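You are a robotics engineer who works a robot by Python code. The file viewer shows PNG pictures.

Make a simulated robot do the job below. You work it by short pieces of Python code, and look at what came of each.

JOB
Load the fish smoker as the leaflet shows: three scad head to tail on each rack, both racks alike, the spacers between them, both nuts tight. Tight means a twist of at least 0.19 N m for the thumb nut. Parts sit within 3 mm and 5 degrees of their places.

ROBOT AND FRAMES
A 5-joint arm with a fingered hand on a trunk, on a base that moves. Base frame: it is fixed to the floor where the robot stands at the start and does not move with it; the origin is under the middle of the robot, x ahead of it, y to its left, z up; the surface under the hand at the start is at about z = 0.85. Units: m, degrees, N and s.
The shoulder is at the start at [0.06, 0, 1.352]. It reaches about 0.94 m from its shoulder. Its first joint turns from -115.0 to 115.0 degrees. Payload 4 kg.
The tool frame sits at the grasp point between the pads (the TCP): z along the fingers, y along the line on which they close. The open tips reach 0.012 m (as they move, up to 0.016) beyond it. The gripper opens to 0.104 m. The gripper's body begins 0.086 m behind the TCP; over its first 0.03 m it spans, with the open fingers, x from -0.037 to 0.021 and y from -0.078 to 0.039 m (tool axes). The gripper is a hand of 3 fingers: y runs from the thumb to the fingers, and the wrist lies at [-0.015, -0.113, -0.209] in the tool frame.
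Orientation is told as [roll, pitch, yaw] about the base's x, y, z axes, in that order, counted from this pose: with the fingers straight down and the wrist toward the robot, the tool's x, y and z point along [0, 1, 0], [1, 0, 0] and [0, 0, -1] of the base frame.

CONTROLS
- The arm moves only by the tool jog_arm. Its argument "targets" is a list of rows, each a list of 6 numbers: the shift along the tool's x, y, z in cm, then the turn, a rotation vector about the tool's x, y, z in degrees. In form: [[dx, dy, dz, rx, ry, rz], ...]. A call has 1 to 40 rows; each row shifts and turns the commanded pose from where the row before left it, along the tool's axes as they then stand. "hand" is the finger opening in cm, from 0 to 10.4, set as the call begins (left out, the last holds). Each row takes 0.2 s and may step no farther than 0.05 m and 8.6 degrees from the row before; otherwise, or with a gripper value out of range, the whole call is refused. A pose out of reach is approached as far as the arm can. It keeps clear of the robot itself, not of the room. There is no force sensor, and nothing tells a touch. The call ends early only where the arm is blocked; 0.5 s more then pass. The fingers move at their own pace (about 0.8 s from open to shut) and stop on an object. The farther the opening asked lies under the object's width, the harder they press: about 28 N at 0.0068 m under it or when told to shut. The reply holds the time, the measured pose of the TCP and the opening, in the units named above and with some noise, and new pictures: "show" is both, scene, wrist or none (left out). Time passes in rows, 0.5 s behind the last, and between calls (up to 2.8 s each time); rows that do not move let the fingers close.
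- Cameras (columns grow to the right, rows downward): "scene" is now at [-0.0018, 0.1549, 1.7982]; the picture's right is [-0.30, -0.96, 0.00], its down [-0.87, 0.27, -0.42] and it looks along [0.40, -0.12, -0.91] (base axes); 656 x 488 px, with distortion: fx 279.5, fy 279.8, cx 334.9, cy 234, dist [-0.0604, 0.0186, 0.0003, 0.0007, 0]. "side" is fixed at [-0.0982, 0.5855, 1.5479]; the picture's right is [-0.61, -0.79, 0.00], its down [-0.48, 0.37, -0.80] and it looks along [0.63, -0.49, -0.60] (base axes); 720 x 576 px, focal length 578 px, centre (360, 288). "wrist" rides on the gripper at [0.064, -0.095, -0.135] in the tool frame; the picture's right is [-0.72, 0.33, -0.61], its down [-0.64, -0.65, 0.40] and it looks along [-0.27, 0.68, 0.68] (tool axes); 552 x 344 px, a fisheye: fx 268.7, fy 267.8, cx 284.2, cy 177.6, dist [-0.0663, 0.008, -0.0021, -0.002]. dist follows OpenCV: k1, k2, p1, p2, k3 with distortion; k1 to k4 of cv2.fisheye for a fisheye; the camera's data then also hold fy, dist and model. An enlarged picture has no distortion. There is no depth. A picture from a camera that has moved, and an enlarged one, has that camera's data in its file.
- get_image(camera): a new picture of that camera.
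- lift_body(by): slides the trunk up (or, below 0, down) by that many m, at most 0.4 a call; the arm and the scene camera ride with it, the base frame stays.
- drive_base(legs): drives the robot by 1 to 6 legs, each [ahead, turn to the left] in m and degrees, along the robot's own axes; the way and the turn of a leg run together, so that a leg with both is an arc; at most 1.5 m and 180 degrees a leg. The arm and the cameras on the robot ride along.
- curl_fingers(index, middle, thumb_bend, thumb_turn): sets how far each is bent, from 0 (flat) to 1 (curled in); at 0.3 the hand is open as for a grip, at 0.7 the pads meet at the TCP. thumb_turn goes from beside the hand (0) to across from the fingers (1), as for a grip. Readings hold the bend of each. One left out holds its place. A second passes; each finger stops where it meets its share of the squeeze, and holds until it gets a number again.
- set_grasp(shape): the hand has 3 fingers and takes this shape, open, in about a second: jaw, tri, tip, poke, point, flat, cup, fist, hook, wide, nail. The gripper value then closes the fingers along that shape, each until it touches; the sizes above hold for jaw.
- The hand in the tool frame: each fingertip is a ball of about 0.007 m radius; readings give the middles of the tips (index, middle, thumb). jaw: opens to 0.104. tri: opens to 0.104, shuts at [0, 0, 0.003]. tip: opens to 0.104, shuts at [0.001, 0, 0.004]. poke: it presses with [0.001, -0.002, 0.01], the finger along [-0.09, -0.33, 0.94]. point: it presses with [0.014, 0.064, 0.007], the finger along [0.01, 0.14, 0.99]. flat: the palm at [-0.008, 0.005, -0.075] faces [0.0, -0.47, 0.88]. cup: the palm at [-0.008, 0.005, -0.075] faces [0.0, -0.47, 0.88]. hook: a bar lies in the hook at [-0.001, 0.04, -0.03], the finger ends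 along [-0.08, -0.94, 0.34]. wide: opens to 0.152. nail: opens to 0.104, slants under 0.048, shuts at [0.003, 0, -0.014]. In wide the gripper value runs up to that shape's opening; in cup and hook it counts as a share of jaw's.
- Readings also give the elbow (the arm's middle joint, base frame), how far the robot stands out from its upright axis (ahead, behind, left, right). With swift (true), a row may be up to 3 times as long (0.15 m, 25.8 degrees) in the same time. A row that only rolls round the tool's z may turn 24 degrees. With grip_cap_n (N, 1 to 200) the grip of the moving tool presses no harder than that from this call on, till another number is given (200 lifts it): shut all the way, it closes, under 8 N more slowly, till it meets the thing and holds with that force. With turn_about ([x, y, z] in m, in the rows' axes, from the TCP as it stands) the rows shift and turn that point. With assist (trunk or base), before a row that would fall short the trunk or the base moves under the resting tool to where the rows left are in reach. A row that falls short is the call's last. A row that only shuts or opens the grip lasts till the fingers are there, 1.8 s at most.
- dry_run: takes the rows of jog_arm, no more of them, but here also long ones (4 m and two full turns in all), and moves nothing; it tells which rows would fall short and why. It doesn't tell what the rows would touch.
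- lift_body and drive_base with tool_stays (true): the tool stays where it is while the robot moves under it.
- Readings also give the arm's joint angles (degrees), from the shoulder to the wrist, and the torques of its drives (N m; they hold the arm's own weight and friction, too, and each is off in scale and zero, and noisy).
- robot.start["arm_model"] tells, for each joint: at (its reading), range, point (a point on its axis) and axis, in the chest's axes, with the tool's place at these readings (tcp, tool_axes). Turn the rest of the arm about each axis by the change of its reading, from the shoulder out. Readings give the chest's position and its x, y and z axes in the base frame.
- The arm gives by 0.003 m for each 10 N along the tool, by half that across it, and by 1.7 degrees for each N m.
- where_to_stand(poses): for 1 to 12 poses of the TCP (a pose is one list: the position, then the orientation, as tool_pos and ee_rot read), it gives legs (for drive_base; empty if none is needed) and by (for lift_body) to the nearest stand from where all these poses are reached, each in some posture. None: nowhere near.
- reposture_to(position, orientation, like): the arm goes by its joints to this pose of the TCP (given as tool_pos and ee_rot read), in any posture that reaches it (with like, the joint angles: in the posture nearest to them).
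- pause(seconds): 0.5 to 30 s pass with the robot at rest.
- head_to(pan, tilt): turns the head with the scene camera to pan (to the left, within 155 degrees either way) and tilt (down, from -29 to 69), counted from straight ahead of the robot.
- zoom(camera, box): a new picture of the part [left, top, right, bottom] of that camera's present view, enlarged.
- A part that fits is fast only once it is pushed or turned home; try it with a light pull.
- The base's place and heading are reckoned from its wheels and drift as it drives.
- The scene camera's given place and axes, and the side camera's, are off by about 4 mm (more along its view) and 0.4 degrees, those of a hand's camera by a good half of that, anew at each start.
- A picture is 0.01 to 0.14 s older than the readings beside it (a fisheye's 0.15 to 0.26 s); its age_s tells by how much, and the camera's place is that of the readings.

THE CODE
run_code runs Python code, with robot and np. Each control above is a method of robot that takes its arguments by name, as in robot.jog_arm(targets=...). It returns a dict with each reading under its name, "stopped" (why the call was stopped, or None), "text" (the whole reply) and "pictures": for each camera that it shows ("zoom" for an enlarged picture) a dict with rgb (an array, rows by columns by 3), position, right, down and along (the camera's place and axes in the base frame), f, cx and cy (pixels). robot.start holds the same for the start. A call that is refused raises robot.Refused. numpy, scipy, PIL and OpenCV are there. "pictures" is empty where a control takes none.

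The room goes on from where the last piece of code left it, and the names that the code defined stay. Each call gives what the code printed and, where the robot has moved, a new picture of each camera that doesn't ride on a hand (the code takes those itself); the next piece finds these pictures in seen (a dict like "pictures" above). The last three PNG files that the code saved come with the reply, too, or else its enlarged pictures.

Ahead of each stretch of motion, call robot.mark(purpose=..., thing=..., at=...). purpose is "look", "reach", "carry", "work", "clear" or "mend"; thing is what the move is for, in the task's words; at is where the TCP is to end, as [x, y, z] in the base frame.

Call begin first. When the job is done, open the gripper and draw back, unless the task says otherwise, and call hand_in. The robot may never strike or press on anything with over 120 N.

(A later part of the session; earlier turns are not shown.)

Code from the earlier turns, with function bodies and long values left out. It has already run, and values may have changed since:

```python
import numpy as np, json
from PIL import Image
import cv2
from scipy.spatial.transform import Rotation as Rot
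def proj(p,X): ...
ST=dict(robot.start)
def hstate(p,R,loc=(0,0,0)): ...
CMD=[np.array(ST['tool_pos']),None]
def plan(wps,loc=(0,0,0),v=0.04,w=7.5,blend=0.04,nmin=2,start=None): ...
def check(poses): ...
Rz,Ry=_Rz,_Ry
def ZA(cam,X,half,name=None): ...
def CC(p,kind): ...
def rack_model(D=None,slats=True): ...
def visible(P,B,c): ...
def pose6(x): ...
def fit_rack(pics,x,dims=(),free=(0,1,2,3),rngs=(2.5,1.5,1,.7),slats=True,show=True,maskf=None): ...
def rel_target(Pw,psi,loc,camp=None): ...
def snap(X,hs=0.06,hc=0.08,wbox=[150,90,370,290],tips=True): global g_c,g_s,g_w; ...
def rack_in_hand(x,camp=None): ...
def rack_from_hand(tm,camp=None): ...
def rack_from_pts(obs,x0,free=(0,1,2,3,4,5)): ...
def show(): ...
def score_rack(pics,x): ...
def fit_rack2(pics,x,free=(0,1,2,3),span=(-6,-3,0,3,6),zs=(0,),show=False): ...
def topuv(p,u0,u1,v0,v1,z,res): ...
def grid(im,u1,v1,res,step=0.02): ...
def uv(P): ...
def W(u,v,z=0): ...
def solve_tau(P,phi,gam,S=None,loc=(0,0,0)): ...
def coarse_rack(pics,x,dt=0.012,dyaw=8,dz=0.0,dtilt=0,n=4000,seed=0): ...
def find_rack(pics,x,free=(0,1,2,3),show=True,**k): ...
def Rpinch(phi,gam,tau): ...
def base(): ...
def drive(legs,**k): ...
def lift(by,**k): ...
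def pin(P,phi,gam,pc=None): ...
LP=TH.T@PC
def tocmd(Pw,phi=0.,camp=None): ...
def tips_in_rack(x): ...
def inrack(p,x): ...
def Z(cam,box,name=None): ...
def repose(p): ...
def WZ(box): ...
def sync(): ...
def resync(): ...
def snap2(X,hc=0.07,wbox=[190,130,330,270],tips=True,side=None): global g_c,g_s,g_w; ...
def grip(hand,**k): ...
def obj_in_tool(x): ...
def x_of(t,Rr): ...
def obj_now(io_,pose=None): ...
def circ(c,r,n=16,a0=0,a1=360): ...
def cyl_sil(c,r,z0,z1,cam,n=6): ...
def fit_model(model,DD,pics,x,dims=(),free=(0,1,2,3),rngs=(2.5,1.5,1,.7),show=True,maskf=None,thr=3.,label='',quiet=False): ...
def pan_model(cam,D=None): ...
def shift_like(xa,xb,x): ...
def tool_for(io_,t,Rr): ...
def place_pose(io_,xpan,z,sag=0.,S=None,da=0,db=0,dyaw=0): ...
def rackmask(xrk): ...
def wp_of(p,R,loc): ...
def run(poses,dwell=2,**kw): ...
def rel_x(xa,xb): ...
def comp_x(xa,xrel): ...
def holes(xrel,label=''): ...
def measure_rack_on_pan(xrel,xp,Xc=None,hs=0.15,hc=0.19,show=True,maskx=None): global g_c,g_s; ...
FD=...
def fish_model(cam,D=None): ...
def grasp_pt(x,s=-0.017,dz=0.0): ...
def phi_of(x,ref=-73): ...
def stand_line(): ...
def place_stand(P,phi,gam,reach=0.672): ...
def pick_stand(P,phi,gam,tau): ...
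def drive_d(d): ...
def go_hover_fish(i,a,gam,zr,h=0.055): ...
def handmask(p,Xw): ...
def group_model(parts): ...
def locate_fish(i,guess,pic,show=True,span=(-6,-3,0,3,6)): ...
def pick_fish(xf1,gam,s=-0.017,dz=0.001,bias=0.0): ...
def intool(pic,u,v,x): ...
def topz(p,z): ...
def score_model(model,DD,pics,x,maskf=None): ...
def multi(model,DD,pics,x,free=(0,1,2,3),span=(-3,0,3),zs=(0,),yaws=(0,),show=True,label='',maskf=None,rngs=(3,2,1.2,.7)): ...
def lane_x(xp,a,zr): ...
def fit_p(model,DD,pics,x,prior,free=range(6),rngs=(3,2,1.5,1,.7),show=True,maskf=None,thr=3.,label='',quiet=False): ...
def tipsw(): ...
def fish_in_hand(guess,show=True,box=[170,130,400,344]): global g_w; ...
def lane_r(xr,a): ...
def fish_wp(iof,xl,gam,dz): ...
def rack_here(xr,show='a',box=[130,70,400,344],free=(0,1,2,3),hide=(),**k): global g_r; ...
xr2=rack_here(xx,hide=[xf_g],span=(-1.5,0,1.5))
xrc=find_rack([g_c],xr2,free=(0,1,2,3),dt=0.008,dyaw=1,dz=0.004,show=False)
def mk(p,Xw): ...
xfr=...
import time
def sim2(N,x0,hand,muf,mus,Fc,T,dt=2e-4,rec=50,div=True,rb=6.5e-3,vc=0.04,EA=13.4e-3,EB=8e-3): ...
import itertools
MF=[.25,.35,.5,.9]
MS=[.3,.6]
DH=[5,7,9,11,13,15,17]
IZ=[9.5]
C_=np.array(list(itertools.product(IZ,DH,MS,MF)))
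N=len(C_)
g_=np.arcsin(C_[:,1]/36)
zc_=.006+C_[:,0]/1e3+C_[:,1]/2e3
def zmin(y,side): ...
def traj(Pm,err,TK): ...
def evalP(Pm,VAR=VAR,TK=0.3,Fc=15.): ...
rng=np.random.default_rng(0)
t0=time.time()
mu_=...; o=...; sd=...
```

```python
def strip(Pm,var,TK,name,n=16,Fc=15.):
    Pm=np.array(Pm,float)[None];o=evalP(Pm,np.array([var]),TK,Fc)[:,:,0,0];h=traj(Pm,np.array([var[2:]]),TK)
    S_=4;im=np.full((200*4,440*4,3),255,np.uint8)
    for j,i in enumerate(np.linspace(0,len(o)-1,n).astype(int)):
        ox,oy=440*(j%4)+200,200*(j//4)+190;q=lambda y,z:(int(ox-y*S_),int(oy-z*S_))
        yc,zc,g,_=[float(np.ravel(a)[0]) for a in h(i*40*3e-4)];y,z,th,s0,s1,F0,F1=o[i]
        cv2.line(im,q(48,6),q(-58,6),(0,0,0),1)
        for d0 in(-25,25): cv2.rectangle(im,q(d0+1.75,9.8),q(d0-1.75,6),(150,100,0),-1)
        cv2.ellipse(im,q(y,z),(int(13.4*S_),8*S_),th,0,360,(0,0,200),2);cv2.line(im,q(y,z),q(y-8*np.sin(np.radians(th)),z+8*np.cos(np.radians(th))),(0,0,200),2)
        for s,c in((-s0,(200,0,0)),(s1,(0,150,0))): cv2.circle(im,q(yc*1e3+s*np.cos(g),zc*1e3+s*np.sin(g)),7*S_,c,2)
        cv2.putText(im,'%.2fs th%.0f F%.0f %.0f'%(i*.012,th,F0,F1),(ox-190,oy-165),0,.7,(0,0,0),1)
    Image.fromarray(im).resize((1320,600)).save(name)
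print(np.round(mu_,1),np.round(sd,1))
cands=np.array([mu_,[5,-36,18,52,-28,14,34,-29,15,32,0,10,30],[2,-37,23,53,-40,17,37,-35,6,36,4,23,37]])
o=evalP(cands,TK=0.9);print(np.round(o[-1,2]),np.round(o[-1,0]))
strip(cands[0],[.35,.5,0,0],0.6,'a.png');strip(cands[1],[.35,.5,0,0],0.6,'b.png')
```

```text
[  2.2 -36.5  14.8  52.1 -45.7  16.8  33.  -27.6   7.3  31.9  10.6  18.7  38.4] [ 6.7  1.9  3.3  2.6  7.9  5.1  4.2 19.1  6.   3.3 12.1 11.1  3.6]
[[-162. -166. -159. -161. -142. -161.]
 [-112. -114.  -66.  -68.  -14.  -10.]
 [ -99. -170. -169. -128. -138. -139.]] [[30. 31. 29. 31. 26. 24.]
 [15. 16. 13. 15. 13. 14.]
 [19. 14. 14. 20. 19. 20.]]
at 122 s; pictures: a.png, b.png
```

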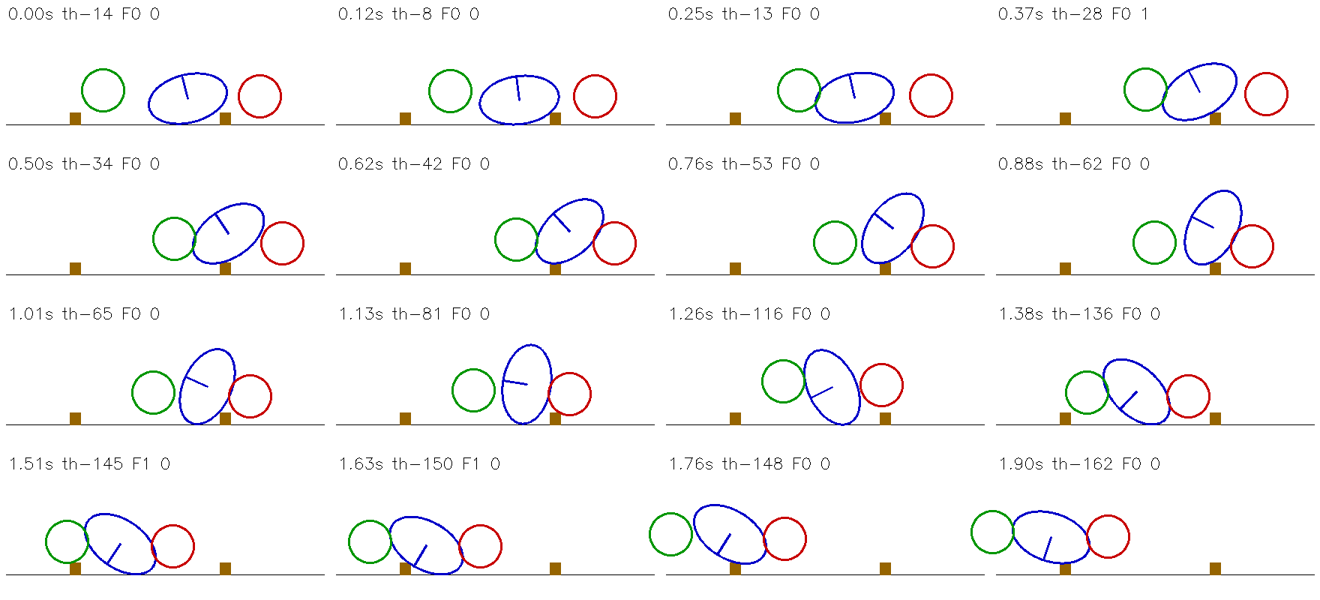

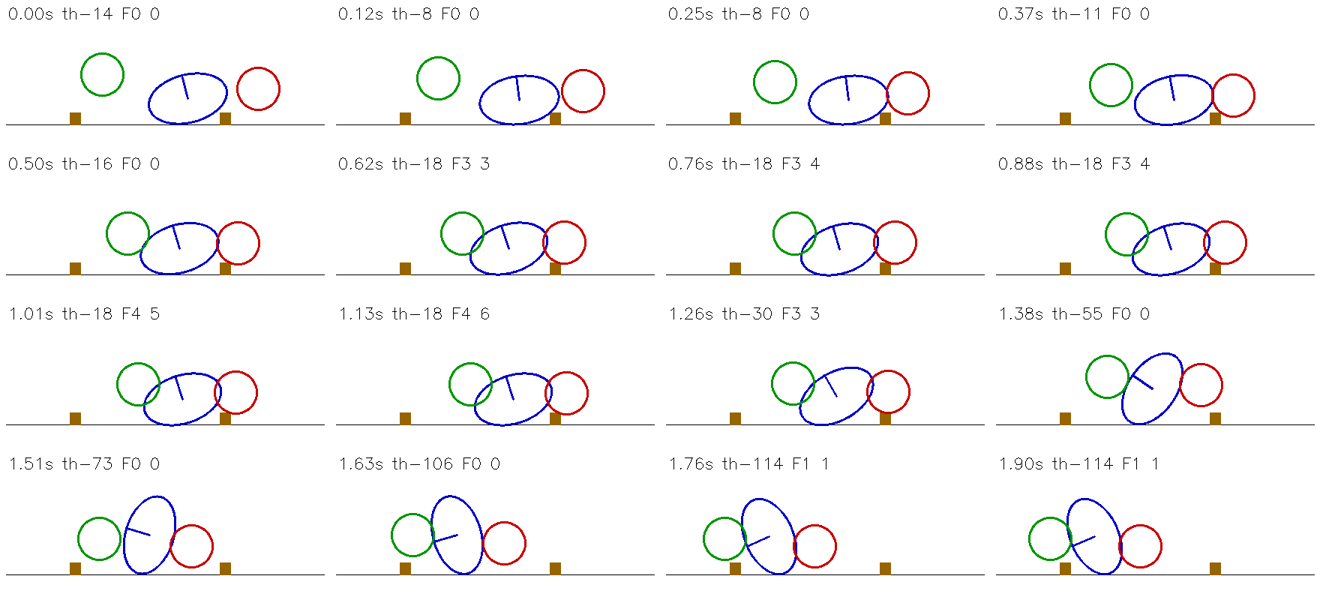

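```python
YT=[-8,-10,-12,-14,-16,-18];GG=[30,32,34,36];G1=42
for gam in(0,4):
    Pm=[]
    for yt in YT:
        for gp in GG:
            Pm.append([gam, -37,10,50, -37-4,10,G1, yt-G1,10,G1, yt-gp,10,gp, -30,10,gp, -19,10,gp, -23,20,48])
    VV=np.array([[.3,.3,0,0],[.3,.7,0,0],[.5,.5,0,0],[.9,.5,0,0],[.9,.9,0,0]])
    o=evalP(np.array(Pm,float),VV,TK=0.45)
    for i,yt in enumerate(YT): print(gam,yt,' | '.join(' '.join('%4d'%a for a in o[-1,2,i*4+j])+' F%2d'%o[:,5:7,i*4+j].max() for j in range(4)))
    print('th after push',np.round(o[75,2,::4]).tolist());print('y end',np.round(o[-1,0,1::4]).tolist())
```

```text
0 -8 -173    0    5    0  -25 F10 | -140    5    6    0  -25 F 8 |  -41    0   -3   -1  -23 F 5 |  -31   -2    0    0 -180 F 4
0 -10    7    0    5    0    0 F11 |    6    5    6    0  -10 F 9 |   -3    0   -3    0  -26 F 6 |   -1   -2   -1    0  -45 F 4
0 -12    7    0    5   18    2 F11 |    6    5    6    6    0 F 9 |   -3    0   -3   -3   -1 F 7 |   -1   -2   -1    5    0 F 5
0 -14    7    0    5   -3   -4 F14 |    6    5    6    6   -1 F12 |   -3    0   -3   -3    4 F 6 |   -1   -2   -1    5   16 F 4
0 -16    7    0   10   -4   -3 F16 |    6    5    6    2    0 F14 |   -3    0   -3   -3    2 F11 |   -1   -2   -1    5    3 F 4
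0 -18    7    0   10   -3   -3 F16 |    6    5    6    6    0 F14 |   -3    0   -3   -3    1 F11 |   -1   -2   -1    5    0 F 7
th after push [[-6.0, 39.0, 8.0, -31.0, -27.0], [12.0, 35.0, 30.0, -15.0, -28.0], [19.0, 33.0, 26.0, 21.0, -26.0], [18.0, 32.0, 25.0, 18.0, 17.0], [16.0, 37.0, 24.0, 17.0, 14.0], [15.0, 42.0, 22.0, 15.0, 10.0]]
y end [[7.0, 4.0, 4.0, -3.0, -4.0], [4.0, 4.0, 4.0, -1.0, -4.0], [4.0, 4.0, 4.0, 4.0, -2.0], [4.0, 4.0, 4.0, 4.0, 2.0], [4.0, 4.0, 4.0, 6.0, -0.0], [4.0, 4.0, 4.0, 4.0, -0.0]]
4 -8 -179 -173 -142  -36   -1 F12 |  -69 -187 -146  -34    0 F11 |  -38 -176 -186 -183    1 F11 |  -24 -180    0 -173    0 F11
4 -10    0 -173    0    2   -9 F13 |   -3 -186    0   -1   -3 F11 |    4 -183    5   -2    6 F11 |    0 -177    4    0    4 F11
4 -12    0    6    0    0   -7 F13 |   -3   -6    0    0    1 F11 |    4   -3    5    0   -6 F11 |    0    0    0    0   -8 F11
4 -14    0    6   -3   -5   -7 F16 |   -3   -6    0    5    0 F13 |    4   -3    5   -7    0 F11 |    0    0    0   -3   -8 F11
4 -16    0    6    0   -1   -4 F17 |   -3   -6    0    1    1 F14 |    4   -3    5    5    7 F11 |    0    0    0   -3   -8 F11
4 -18    0    6    0   -2   -3 F17 |   -3   -6    0    1    0 F14 |    4   -3    5    6    6 F11 |    0    0    0   -3   -8 F11
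th after push [[-17.0, -30.0, -32.0, -32.0, 2.0], [13.0, 2.0, 10.0, -33.0, 13.0], [20.0, 22.0, 23.0, -15.0, 24.0], [18.0, 18.0, 21.0, 21.0, 19.0], [17.0, 19.0, 19.0, 10.0, 17.0], [16.0, 28.0, 18.0, 13.0, 15.0]]
y end [[-8.0, 5.0, 7.0, -5.0, -1.0], [5.0, 5.0, 5.0, -2.0, 2.0], [5.0, 5.0, 5.0, -1.0, 5.0], [5.0, 5.0, 5.0, 5.0, 1.0], [5.0, 5.0, 5.0, -0.0, 0.0], [5.0, 5.0, 5.0, -0.0, 0.0]]
at 122 s; pictures: none, as the robot has not moved
```

```python
YI=[-37,-40,-43,-46,-49];GG=[30,32,34,36]
for gam,Fc in((0,4.),(4,4.),(8,4.)):
    Pm=[]
    for yi in YI:
        for gp in GG:
            Pm.append([gam, -37,10,50, -34,10,gp, yi,10,gp, -32,10,gp, -19,10,gp, -23,20,48])
    o=evalP(np.array(Pm,float),VV,TK=0.45,Fc=Fc)
    for i,yi in enumerate(YI): print(gam,yi,' | '.join(' '.join('%4d'%a for a in o[-1,2,i*4+j])+' F%2d'%o[:,5:7,i*4+j].max() for j in range(4)))
    print('th after push',np.round(o[75,2,1::4]).tolist());print('y end',np.round(o[-1,0,1::4]).tolist())
```

```text
0 -37 -173 -182 -174    0    0 F 8 | -138 -177 -173    0    1 F 8 |  -36 -158 -178    0    1 F 6 |  -19 -149    1   -1    0 F 5
0 -40 -173 -181 -174  -11    2 F 8 | -140 -177 -173   -6   -2 F 8 |  -36 -178 -174   -6   -5 F 6 |  -17 -173  -47   -3   -1 F 5
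0 -43 -173 -181 -169  -28  -21 F 8 | -140 -174 -173  -28  -22 F 9 |  -41 -182 -174  -27  -18 F 6 |  -21 -177 -177 -151  -17 F 5
0 -46 -173 -181 -169  -31  -30 F 8 | -139 -174 -173  -30  -31 F10 |  -41 -177 -174  -28  -23 F 6 |  -30 -181 -176 -155  -44 F 5
0 -49 -172 -181 -169  -31  -33 F 8 | -139 -174 -173  -30  -33 F10 |  -39 -178 -174  -29  -20 F 6 |  -27 -182 -176 -162  -14 F 5
th after push [[-58.0, -49.0, -66.0, -14.0, -14.0], [-44.0, -46.0, -60.0, -22.0, -21.0], [-42.0, -48.0, -42.0, -28.0, -24.0], [-42.0, -49.0, -42.0, -28.0, -24.0], [-44.0, -44.0, -44.0, -28.0, -24.0]]
y end [[7.0, 6.0, 4.0, -3.0, -3.0], [7.0, 6.0, 4.0, -4.0, -5.0], [7.0, 4.0, 4.0, -4.0, -4.0], [7.0, 4.0, 4.0, -4.0, -4.0], [7.0, 4.0, 4.0, -4.0, -5.0]]
4 -37 -182 -175 -182    0    1 F10 |  -65 -170 -180    0   -3 F 9 |  -30 -150 -175    0   -3 F 8 |  -17 -142  -24   -1    2 F 7
4 -40 -182 -175 -182    0   -1 F11 |  -68 -169 -180   -7    0 F10 |  -30 -185 -177   -6  -11 F10 |  -16 -178 -176  -56  -57 F10
4 -43 -182 -175 -186  -25  -23 F11 |  -68 -185 -177  -27  -23 F10 |  -36 -178 -184 -166  -20 F10 |  -19 -175 -186 -156 -185 F10
4 -46 -182 -175 -186  -32  -31 F11 |  -67 -185 -180  -34  -29 F11 |  -37 -180 -186 -176  -52 F10 |  -22 -179 -184 -180 -181 F10
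4 -49 -182 -175 -186  -33  -34 F11 |  -66 -185 -178  -33  -34 F11 |  -36 -183 -186 -181  -68 F10 |  -20 -180 -184 -183 -179 F10
th after push [[-53.0, -49.0, -51.0, -15.0, -8.0], [-43.0, -41.0, -49.0, -23.0, -19.0], [-42.0, -42.0, -41.0, -28.0, -25.0], [-42.0, -42.0, -42.0, -28.0, -21.0], [-43.0, -43.0, -43.0, -28.0, -20.0]]
y end [[-8.0, 5.0, 5.0, -2.0, -2.0], [-8.0, 5.0, 5.0, -4.0, -4.0], [-8.0, 5.0, 5.0, -4.0, -4.0], [-8.0, 5.0, 5.0, -5.0, -4.0], [-8.0, 5.0, 5.0, -5.0, -5.0]]
8 -37 -166  -53 -172    0   -1 F10 |  -42  -53 -174   -1   -1 F 8 |  -21  -53  -53   -1    0 F 7 |    0  -52  -20  -16    1 F 6
8 -40 -166  -53 -166   -2   -1 F13 |  -45  -53 -191   -1   -1 F12 |  -19  -53 -188  -19    0 F11 |  -14  -52 -175  -39    1 F10
8 -43 -166  -53 -166  -17   -1 F16 |  -56  -53 -191  -30   -1 F15 |  -30  -53 -186 -170    0 F14 |  -10  -53 -183 -172    1 F13
8 -46 -166  -53 -166  -32   -1 F19 |  -45  -53 -191 -169   -1 F18 |  -33  -53 -177 -190    0 F17 |    0  -53 -174 -188    1 F16
8 -49 -166  -53 -166  -38   -1 F19 |  -44  -53 -191 -169   -1 F19 |  -31  -53 -179 -188    0 F19 |    0  -53 -174 -186    1 F19
th after push [[-46.0, -11.0, -34.0, -15.0, -8.0], [-43.0, -11.0, -39.0, -24.0, -6.0], [-40.0, -11.0, -39.0, -29.0, -2.0], [-41.0, -9.0, -39.0, -28.0, 2.0], [-42.0, -7.0, -40.0, -29.0, 7.0]]
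y end [[-5.0, -7.0, 6.0, -2.0, -3.0], [-6.0, -7.0, 7.0, -5.0, -3.0], [-7.0, -7.0, 7.0, -4.0, -3.0], [-6.0, -7.0, 7.0, 7.0, -3.0], [-6.0, -7.0, 7.0, 6.0, -3.0]]
at 122 s; pictures: none, as the robot has not moved
```

```python
xr=xr2.copy()
def rp(a,b,z,x=None):
    t,R=pose6(xr if x is None else x);return t+R@np.array([a,b,z])/1000
def inr(X,x=None):
    t,R=pose6(xr if x is None else x);return np.round(1000*(np.array(X)-t)@R,1)
phr=xr[3]-180
for a,b,z in((-12,8,35),(-12,8,16.5),(-29,8,16.5),(0,8,20),(0,-16,18)):
    wp,tau,inf=pin(rp(a,b,z),phr-2,2);print(a,b,z,round(tau,1),round(inf['reach'],3))
print(inr(tipsw()))
```

```text
-12 8 35 45.2 0.666
-12 8 16.5 45.2 0.668
-29 8 16.5 43.7 0.683
0 8 20 46.4 0.657
0 -16 18 49.1 0.67
[[-8.1 -9.7 40.5]
 [-0.5 34.3 71.5]
 [ 2.5 -8.9 39.2]]
at 122 s; pictures: none, as the robot has not moved
```

```python
robot.mark(purpose='mend',thing='scad',at=list(map(float,rp(-12,8,19))))
w1=pin(rp(-12,8,36),phr-2,2)[0];w2=pin(rp(-12,8,16.5),phr-2,2)[0]
r=run(plan([w1,w2],loc=LP,v=0.012,blend=0.008),hand=3.6,grip_cap_n=4);show();print(inr(tipsw()))
snap2(rp(-12,8,16),0.07,[190,130,400,330])
```

```text
t 123.6 stopped None pos [ 0.7183 -0.1519  0.8991] err mm [1.6 0.1 1.9] deg [ 0.11 -0.02  0.07] q [-44.2  72.5  45.9   7.3  60.9] chest [-0.0531, 0.3076, 1.1081]
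123.6 [0.7183, -0.1519, 0.8991] [0.56, 0.93, 0.56, 1.0] [[0.0, 17.3, 17.4], [-9.2, 26.1, -40.7], [0.2, -22.5, -12.5]] [  0.87 -24.91  -8.88  -1.02  -0.08]
[[-36.3   8.8  15.7]
 [ -7.8  51.1  46.5]
 [ 13.5   6.9  17.5]]
at 124 s; pictures: scene, side, b.png, c.png
```

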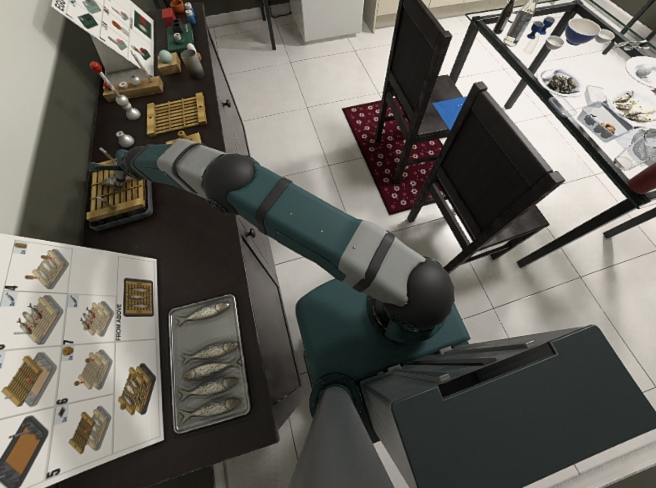

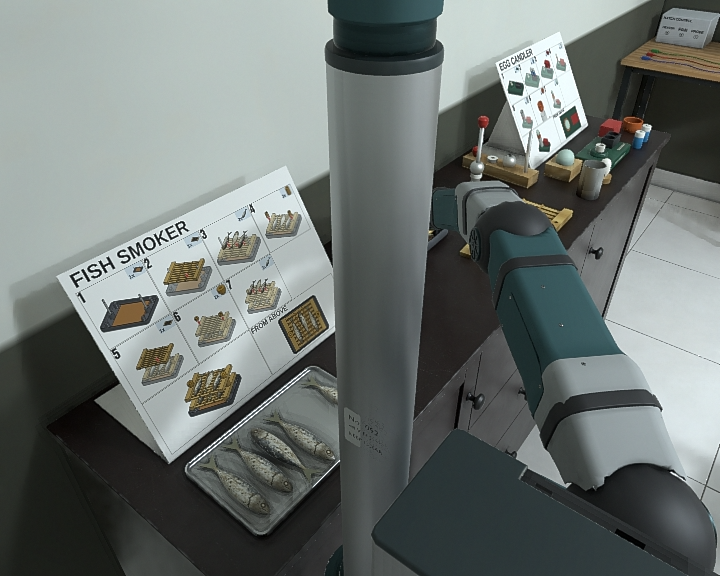

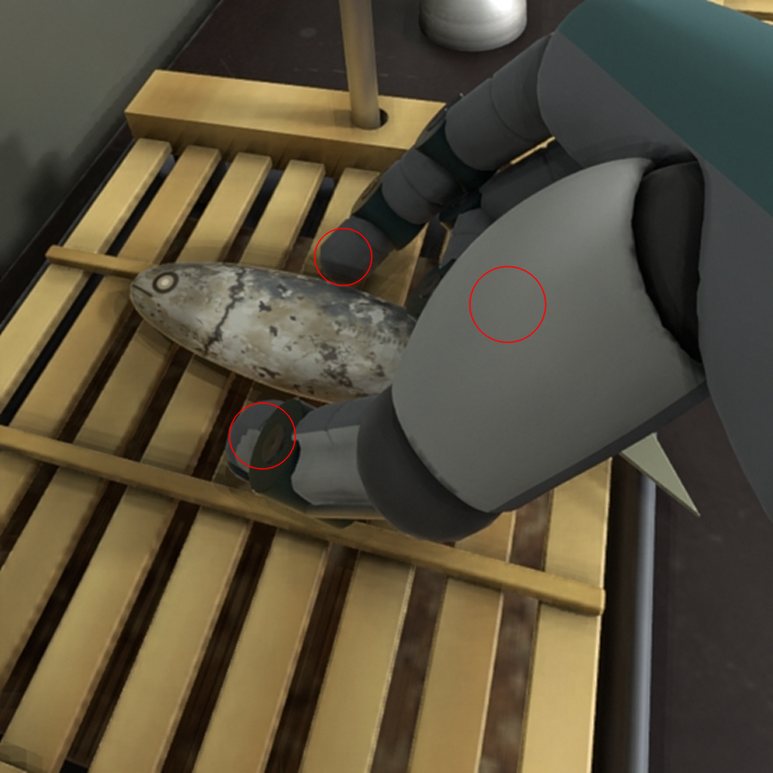

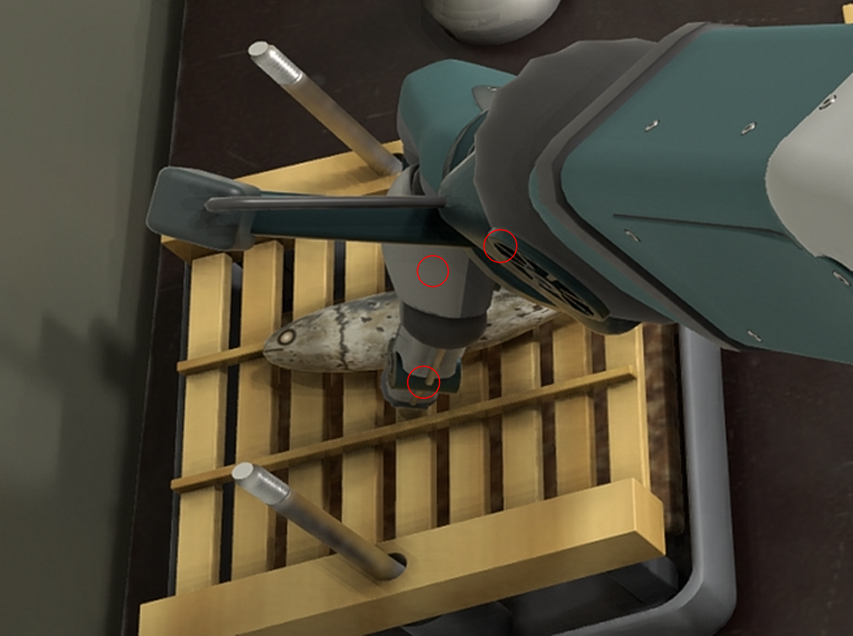

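```python
xfw=comp_x(xr,xfr);xr=rack_here(xr,hide=[xfw],span=(-1,0,1),show=False);print(inr(tipsw()))
w1=pin(rp(-15.5,8,15.7),phr-1,2)[0];w2=pin(rp(-28,8,15.9),phr,2)[0]
ps=plan([w1],loc=LP,v=0.004,nmin=3);ps+=[ps[-1]]+plan([w2],loc=LP,v=0.004,start=ps[-1]);check(ps)
r=run(ps,hand=2.05);show();print(inr(tipsw()))
snap2(rp(-25,8,16),0.07,[190,130,400,330],tips=False)
```

```text
rack 1969 [  0.7224  -0.1392   0.8776 106.9823  -0.       0.    ] n [175] med 0.11 score 131 {}
[[-34.9   7.5  16.2]
 [ -6.6  49.8  47.1]
 [ 14.8   5.7  18.1]]
n 9 reach 0.670..0.690 roll [-60. -56.] az [-31. -31.]
t 126.3 stopped None pos [ 0.7217 -0.1684  0.8969] err mm [0.9 0.6 0.7] deg [ 0.12 -0.05 -0.03] q [-43.4  79.3  30.2  19.8  56.2] chest [-0.0531, 0.3077, 1.1081]
126.3 [0.7217, -0.1684, 0.8969] [0.64, 0.95, 0.64, 1.0] [[0.2, 8.9, 11.6], [-7.9, 27.7, -42.1], [-0.5, -14.1, -6.5]] [  0.63 -25.42  -9.35  -0.97  -0.1 ]
[[-42.1   7.6  15.2]
 [-26.2  48.6  52.2]
 [-12.8   8.5  16.3]]
at 126 s; pictures: scene, side, b.png, c.png
```

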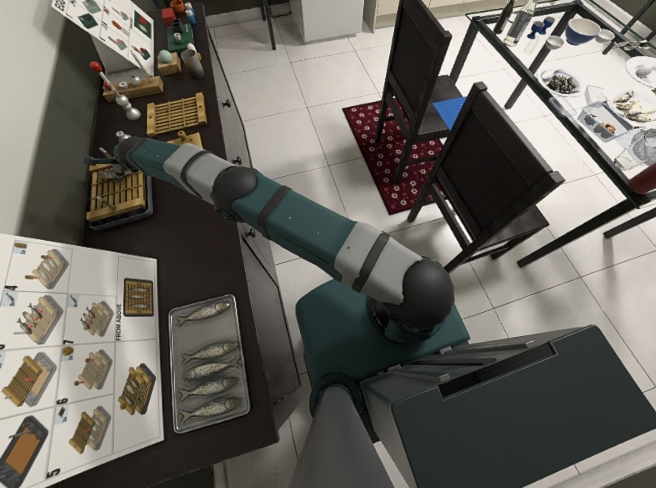

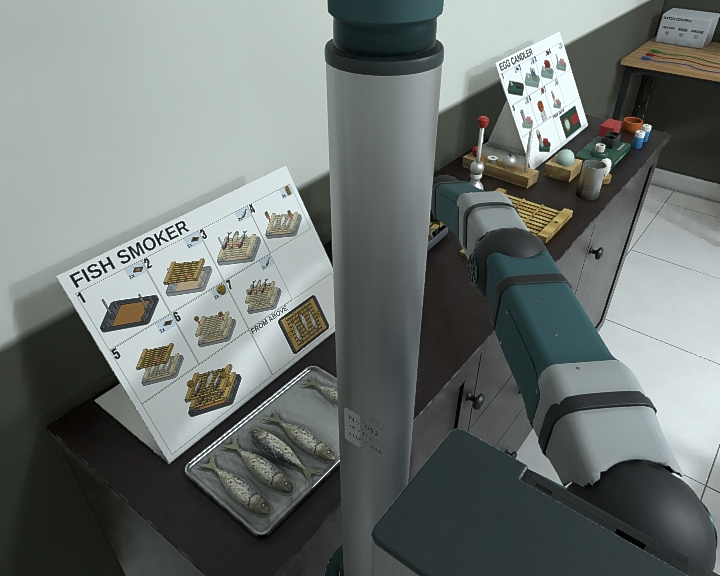

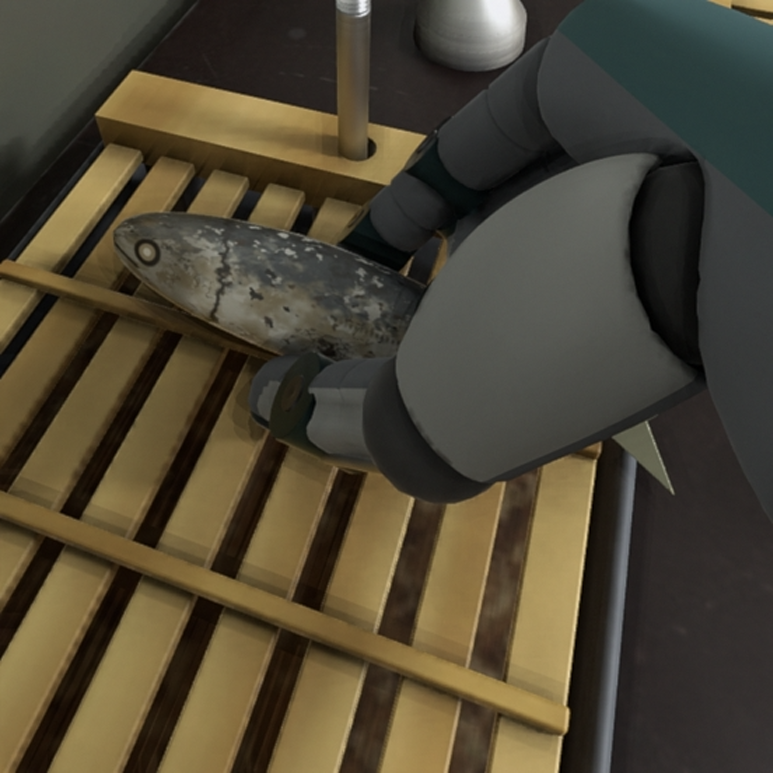

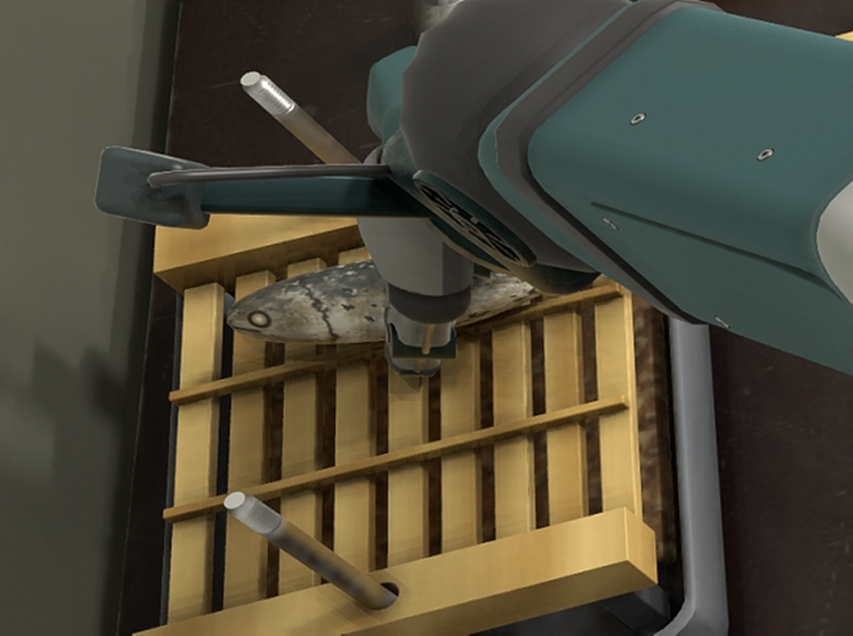

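```python
xr=rack_here(xr,hide=[comp_x(xr,np.array([-.028,.023,.022,88,60,0]))],span=(-1,0,1),show=False);print(inr(tipsw()))
g_w=WZ([170,130,400,344]);g_c=CC(ZA('scene',xr[:3],0.11),'scene');xrc=multi(lambda cam,D:rack_model(),{},[g_c],xrc,span=(-1,0,1),show=False,rngs=(2,1,.7))
qw,qc=inrack(g_w,xr),inrack(g_c,xrc)
def mk2(p,Xw):
    if p is qw: t,R=pose6(xr);return handmask(g_w,Xw@R.T+t)
    q=proj(p,Xw);return (q[:,0]<275)|((q[:,1]>222)&(q[:,0]>345)&(q[:,0]<410))
best=[]
for ro in(45,65,85):
    x=multi(fish_model,FD,[qw,qc],np.array([-.029,.02,.022,86,ro,0]),free=range(6),span=(-3,0,3),maskf=mk2,label='roll%d'%ro,rngs=(3,2,1.2,.7),show=False);best.append((score_model(fish_model,FD,[qw,qc],x,mk2),x))
xfr=max(best,key=lambda a:a[0])[1];xfr=fit_model(fish_model,FD,[qw,qc],xfr,free=range(6),maskf=mk2,rngs=(1,.7))[0]
t,R=pose6(xfr);print(np.round(R,2))
```

```text
rack 1762 [  0.7225  -0.1399   0.8789 107.1332  -0.       0.    ] n [161] med 0.10 score 118 {}
[[-41.3   7.5  14. ]
 [-25.3  48.5  51. ]
 [-12.1   8.4  15. ]]
 2297 [  0.7235  -0.1352   0.8829 107.0018   0.       0.    ] n [252] med 0.14 score 169 {}
roll45 659 [-0.0302  0.0261  0.0212 87.1054 52.0547 10.6741] n [46, 32] med 0.16 score 50 {}
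roll65 660 [-0.0292  0.0251  0.0225 86.3375 57.8129  9.0131] n [46, 32] med 0.13 score 54 {}
roll85 478 [-0.0264  0.026   0.0231 83.4407 78.99   11.1273] n [44, 28] med 0.15 score 45 {}
 [-0.0292  0.025   0.0225 86.3266 57.9391  8.8061] n [46, 31] med 0.11 score 55 {}
[[-0.01 -0.53  0.85]
 [ 0.99  0.11  0.07]
 [-0.13  0.84  0.52]]
at 126 s; pictures: a.png, b.png
```

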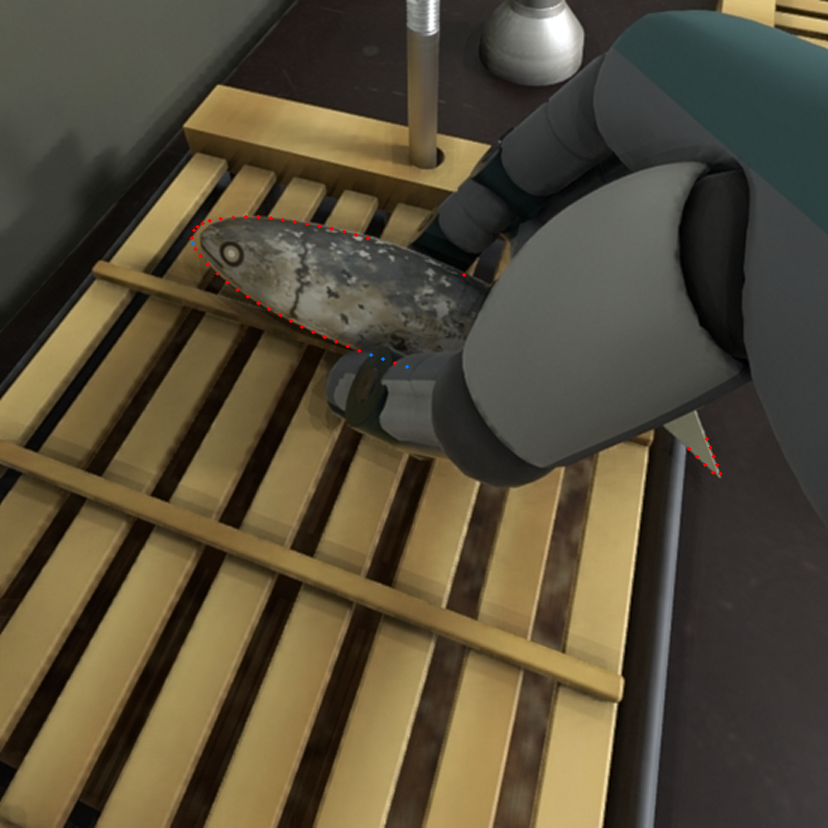

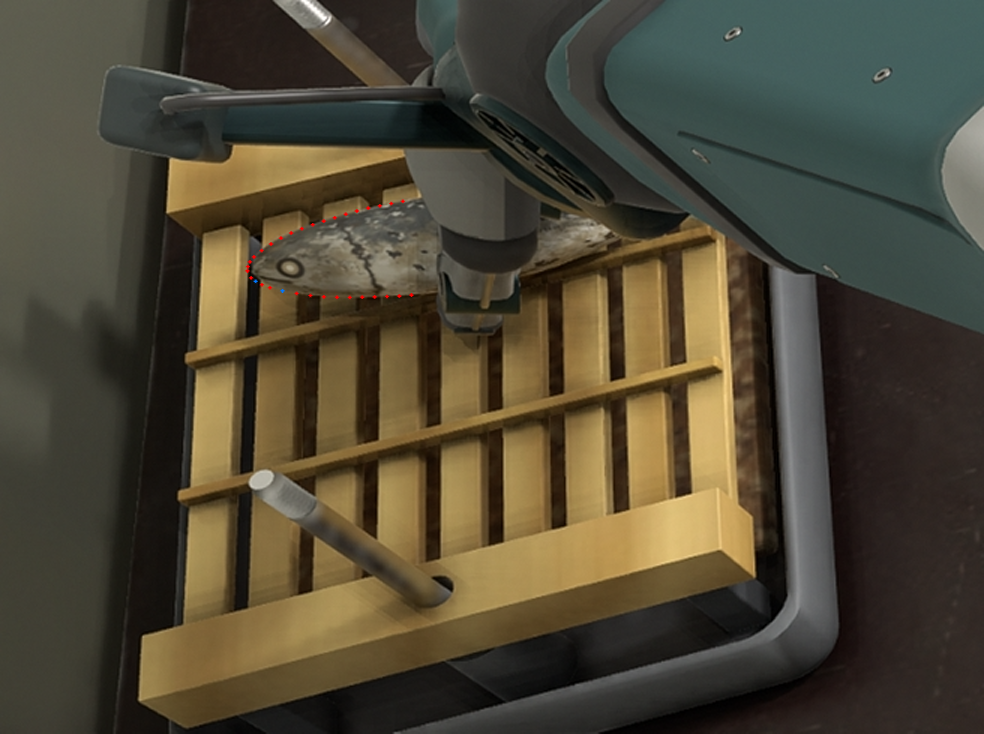

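```python
print(ST['width'])
def zmin(y,side):
    z=np.full_like(y,14.,dtype=float)
    for d0 in(-25,25):
        dx=np.maximum(np.abs(y-d0)-1.75,0);z=np.maximum(z,np.where(dx<7,9.8+np.sqrt(np.maximum(49-dx**2,0)),0))
        dn=np.maximum(np.abs(y+side*3-d0)-1.75,0);z=np.maximum(z,19.1-np.maximum(dn-1.5,0)*2.5)
    return z
def evalP(Pm,VAR=VAR,TK=0.3,Fc=15.,x0=(-.0285,.0248,np.radians(-58))):
    n=len(Pm);v=len(VAR);PP=np.repeat(Pm,v,0);VV=np.tile(VAR,(n,1));K=(Pm.shape[1]-1)//3
    o=sim2(n*v,x0,traj(PP,VV[:,2:],TK),VV[:,0],VV[:,1],Fc,TK*(K-1)+0.1,dt=3e-4,rec=40,vc=0.1)
    return o.reshape(len(o),7,n,v)
GG=[29.3,31,33,35,37];Pm=[];lab=[]
for dr in(0,-3,-6):
  for ye in(-19,-12):
    lab.append((dr,ye))
    for gp in GG: Pm.append([2,-41.3,14,29.3, -41.3+dr-(gp-29.3)/2,14,gp, -33,14,gp, -27,19.3,gp, ye,10,gp, ye-(48-gp)/2,20,48])
o=evalP(np.array(Pm,float),VV,TK=0.45,Fc=4.)
for i,l in enumerate(lab): print(l,' | '.join(' '.join('%4d'%a for a in o[-1,2,i*5+j]) for j in range(5)))
strip(Pm[2],[.35,.5,0,0],0.45,'a.png',Fc=4.);strip(Pm[0],[.5,.5,0,0],0.45,'b.png',Fc=4.)
```

```text
0.0173
(0, -19) -135 -137 -135 -137 -136 | -162 -152 -154 -151 -150 | -139 -180 -179 -158 -180 |  -32 -182 -182 -167 -200 |  -22 -179 -176 -182 -178
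(0, -12) -136 -137 -139 -140 -139 | -156 -148 -148 -149 -153 | -175 -180 -177 -163 -177 |  -35 -182 -179 -178 -198 |  -17 -184 -179 -183 -179
(-3, -19) -135 -137 -134 -136 -136 | -159 -152 -154 -151 -150 | -137 -180 -164 -159 -180 |  -37 -182 -180 -182 -181 |  -11 -179 -175 -175 -178
(-3, -12) -136 -137 -139 -136 -139 | -156 -148 -148 -150 -153 | -175 -180 -177 -165 -179 | -171 -182 -179 -178 -171 |   -1 -180 -179 -183 -179
(-6, -19) -135 -137 -134 -137 -136 | -159 -152 -153 -150 -150 | -135 -179 -163 -166 -179 |  -29 -182 -182 -176 -181 |  -17 -179 -175 -181 -178
(-6, -12) -136 -137 -139 -140 -139 | -156 -148 -148 -150 -153 | -175 -180 -177 -165 -202 |  -19 -182 -179 -178 -171 |   -6 -194 -179 -183 -180
at 126 s; pictures: a.png, b.png
```

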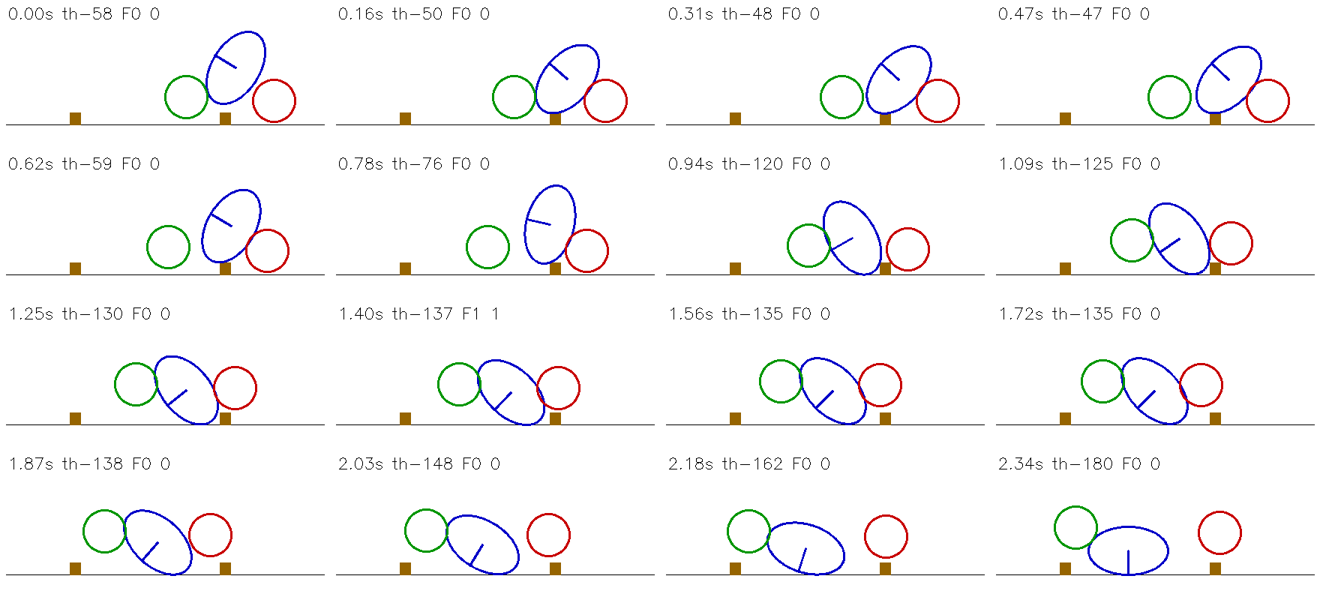

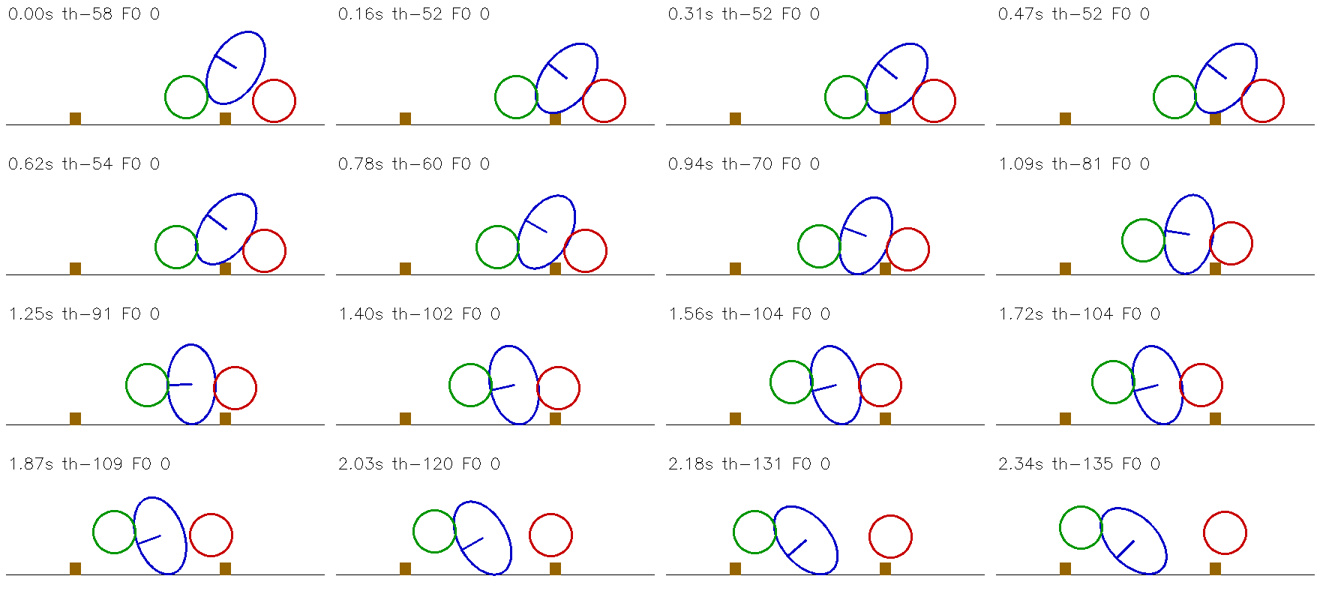

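```python
print(inr(hstate(*CMD,LP)[0]))
W_=[pin(rp(*p),phr,2)[0] for p in((-19,8,15.0),(-13,8,20.5),(-5,8,20.3))]
ps=plan(W_,loc=LP,v=0.004,blend=0.002);check(ps)
r=run(ps);show();print(inr(tipsw()),ST['width'])
snap2(rp(-10,8,16),0.07,[190,130,400,330],tips=False)
```

```text
[-27.3   7.9  14.7]
n 8 reach 0.670..0.689 roll [-56. -58.] az [-31. -30.]
t 128.4 stopped None pos [ 0.7154 -0.1473  0.9038] err mm [1.3 0.5 2. ] deg [-0.01  0.04  0.08] q [-44.3  71.8  44.7  11.5  57.6] chest [-0.0531, 0.3077, 1.1081]
128.4 [0.7154, -0.1473, 0.9038] [0.62, 0.93, 0.62, 1.0] [[0.3, 10.4, 13.1], [-9.1, 25.3, -39.0], [0.5, -16.2, -8.7]] [  0.57 -24.1   -9.46  -0.94  -0.11]
[[-21.2   7.3  19.4]
 [ -2.8  48.   51.6]
 [ 13.2   8.1  21.8]] 0.0215
at 128 s; pictures: scene, side, b.png, c.png
```

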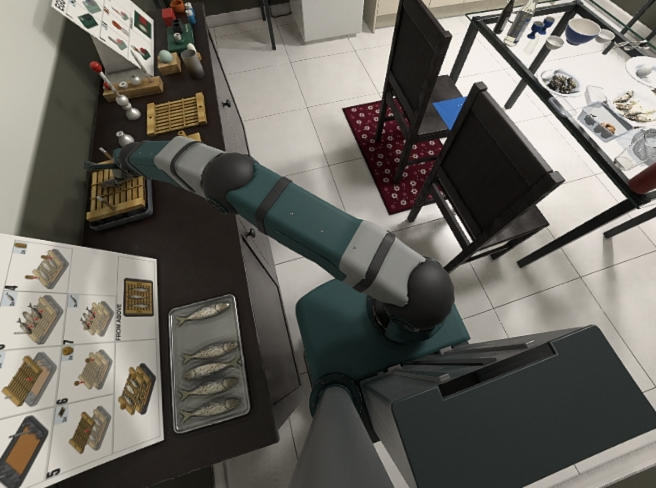

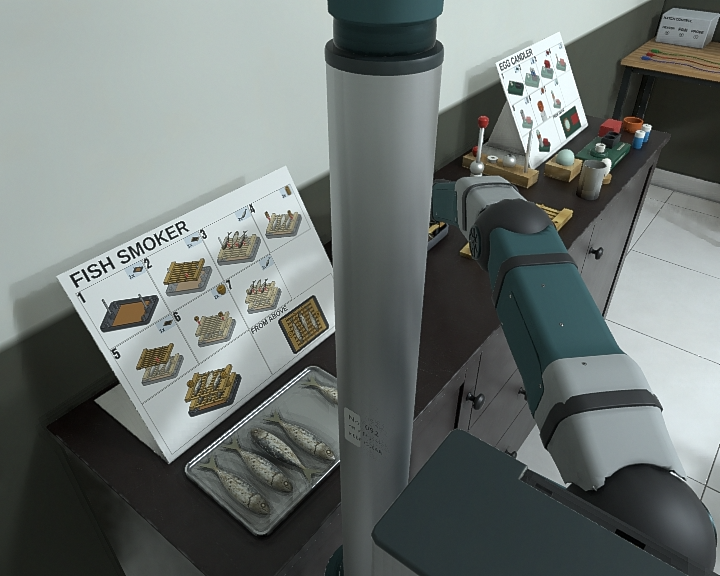

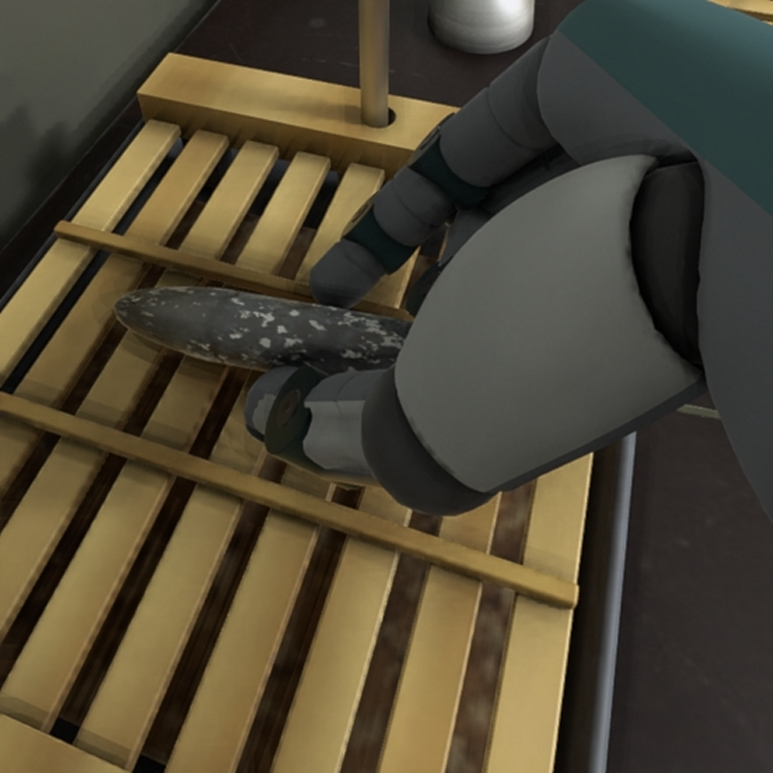

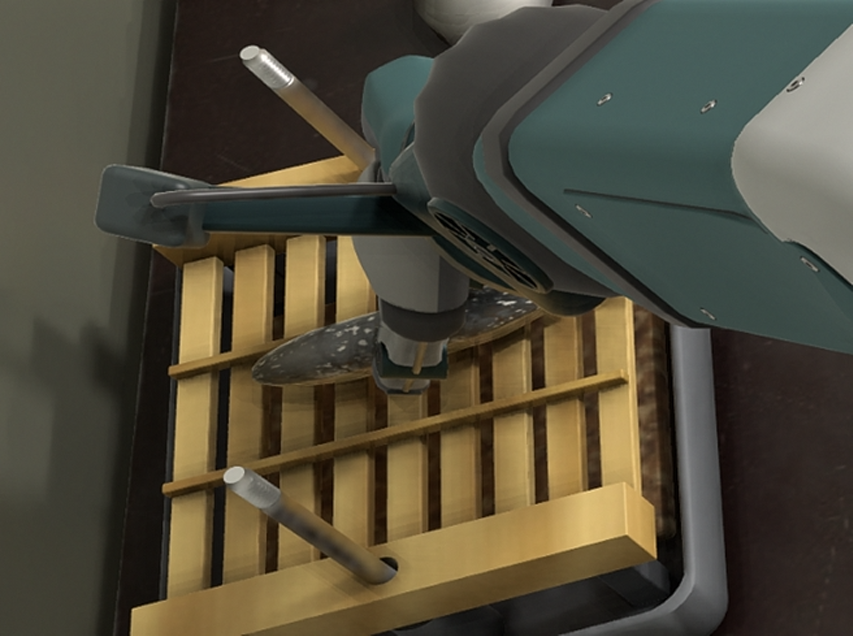

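```python
def pose6(x):
    return np.array(x[:3]),Rz(x[3])@Rot.from_rotvec([x[4],x[5],0],degrees=True).as_matrix()
def both(hide):
    global xr,xrc,g_w,g_c,qw,qc
    xr=rack_here(xr,hide=[comp_x(xr,h) for h in hide],span=(-1,0,1),show=False)
    g_w=WZ([170,130,400,344]);g_c=CC(ZA('scene',xr[:3],0.11),'scene');xrc=multi(lambda cam,D:rack_model(),{},[g_c],xrc,span=(-1,0,1),show=False,rngs=(2,1,.7))
    qw,qc=inrack(g_w,xr),inrack(g_c,xrc)
both([np.array([-.003,.023,.018,90,0,0])]);print(inr(tipsw()))
def mk2(p,Xw):
    if p is qw: t,R=pose6(xr);return handmask(g_w,Xw@R.T+t)
    q=proj(p,Xw);return (q[:,0]<272)|((q[:,1]>222)&(q[:,0]>335)&(q[:,0]<410))
best=[]
for ro in(-70,-55,-40):
    x=multi(fish_model,FD,[qw,qc],np.array([-.004,.024,.018,92,ro,0]),free=range(6),span=(-3,0,3),maskf=mk2,label='roll%d'%ro,rngs=(3,2,1.2,.7),show=False);best.append((score_model(fish_model,FD,[qw,qc],x,mk2),x))
xfr=max(best,key=lambda a:a[0])[1];xfr=fit_model(fish_model,FD,[qw,qc],xfr,free=range(6),maskf=mk2,rngs=(1,.7))[0]
t,R=pose6(xfr);print(np.round(R,2))
```

```text
rack 2096 [  0.7227  -0.1389   0.8783 106.9855  -0.       0.    ] n [185] med 0.09 score 136 {}
 2130 [  0.7238  -0.1353   0.8826 107.0599   0.       0.    ] n [237] med 0.15 score 153 {}
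[[-22.1   7.8  20. ]
 [ -3.8  48.5  52.2]
 [ 12.3   8.7  22.4]]
roll-70 473 [ -0.0056   0.0287   0.0198  94.7005 -81.0566   1.2297] n [38, 29] med 0.14 score 44 {}
roll-55 479 [ -0.005    0.0285   0.0228  91.6214 -67.542   -2.3715] n [41, 29] med 0.16 score 47 {}
roll-40 441 [ -0.0025   0.0254   0.0263  91.0597 -47.4726  -3.4354] n [41, 28] med 0.15 score 45 {}
 [ -0.0052   0.0285   0.0225  92.0537 -68.3482  -2.0143] n [40, 29] med 0.15 score 47 {}
[[-0.05 -0.37 -0.93]
 [ 1.    0.01 -0.06]
 [ 0.03 -0.93  0.37]]
at 128 s; pictures: a.png, b.png
```

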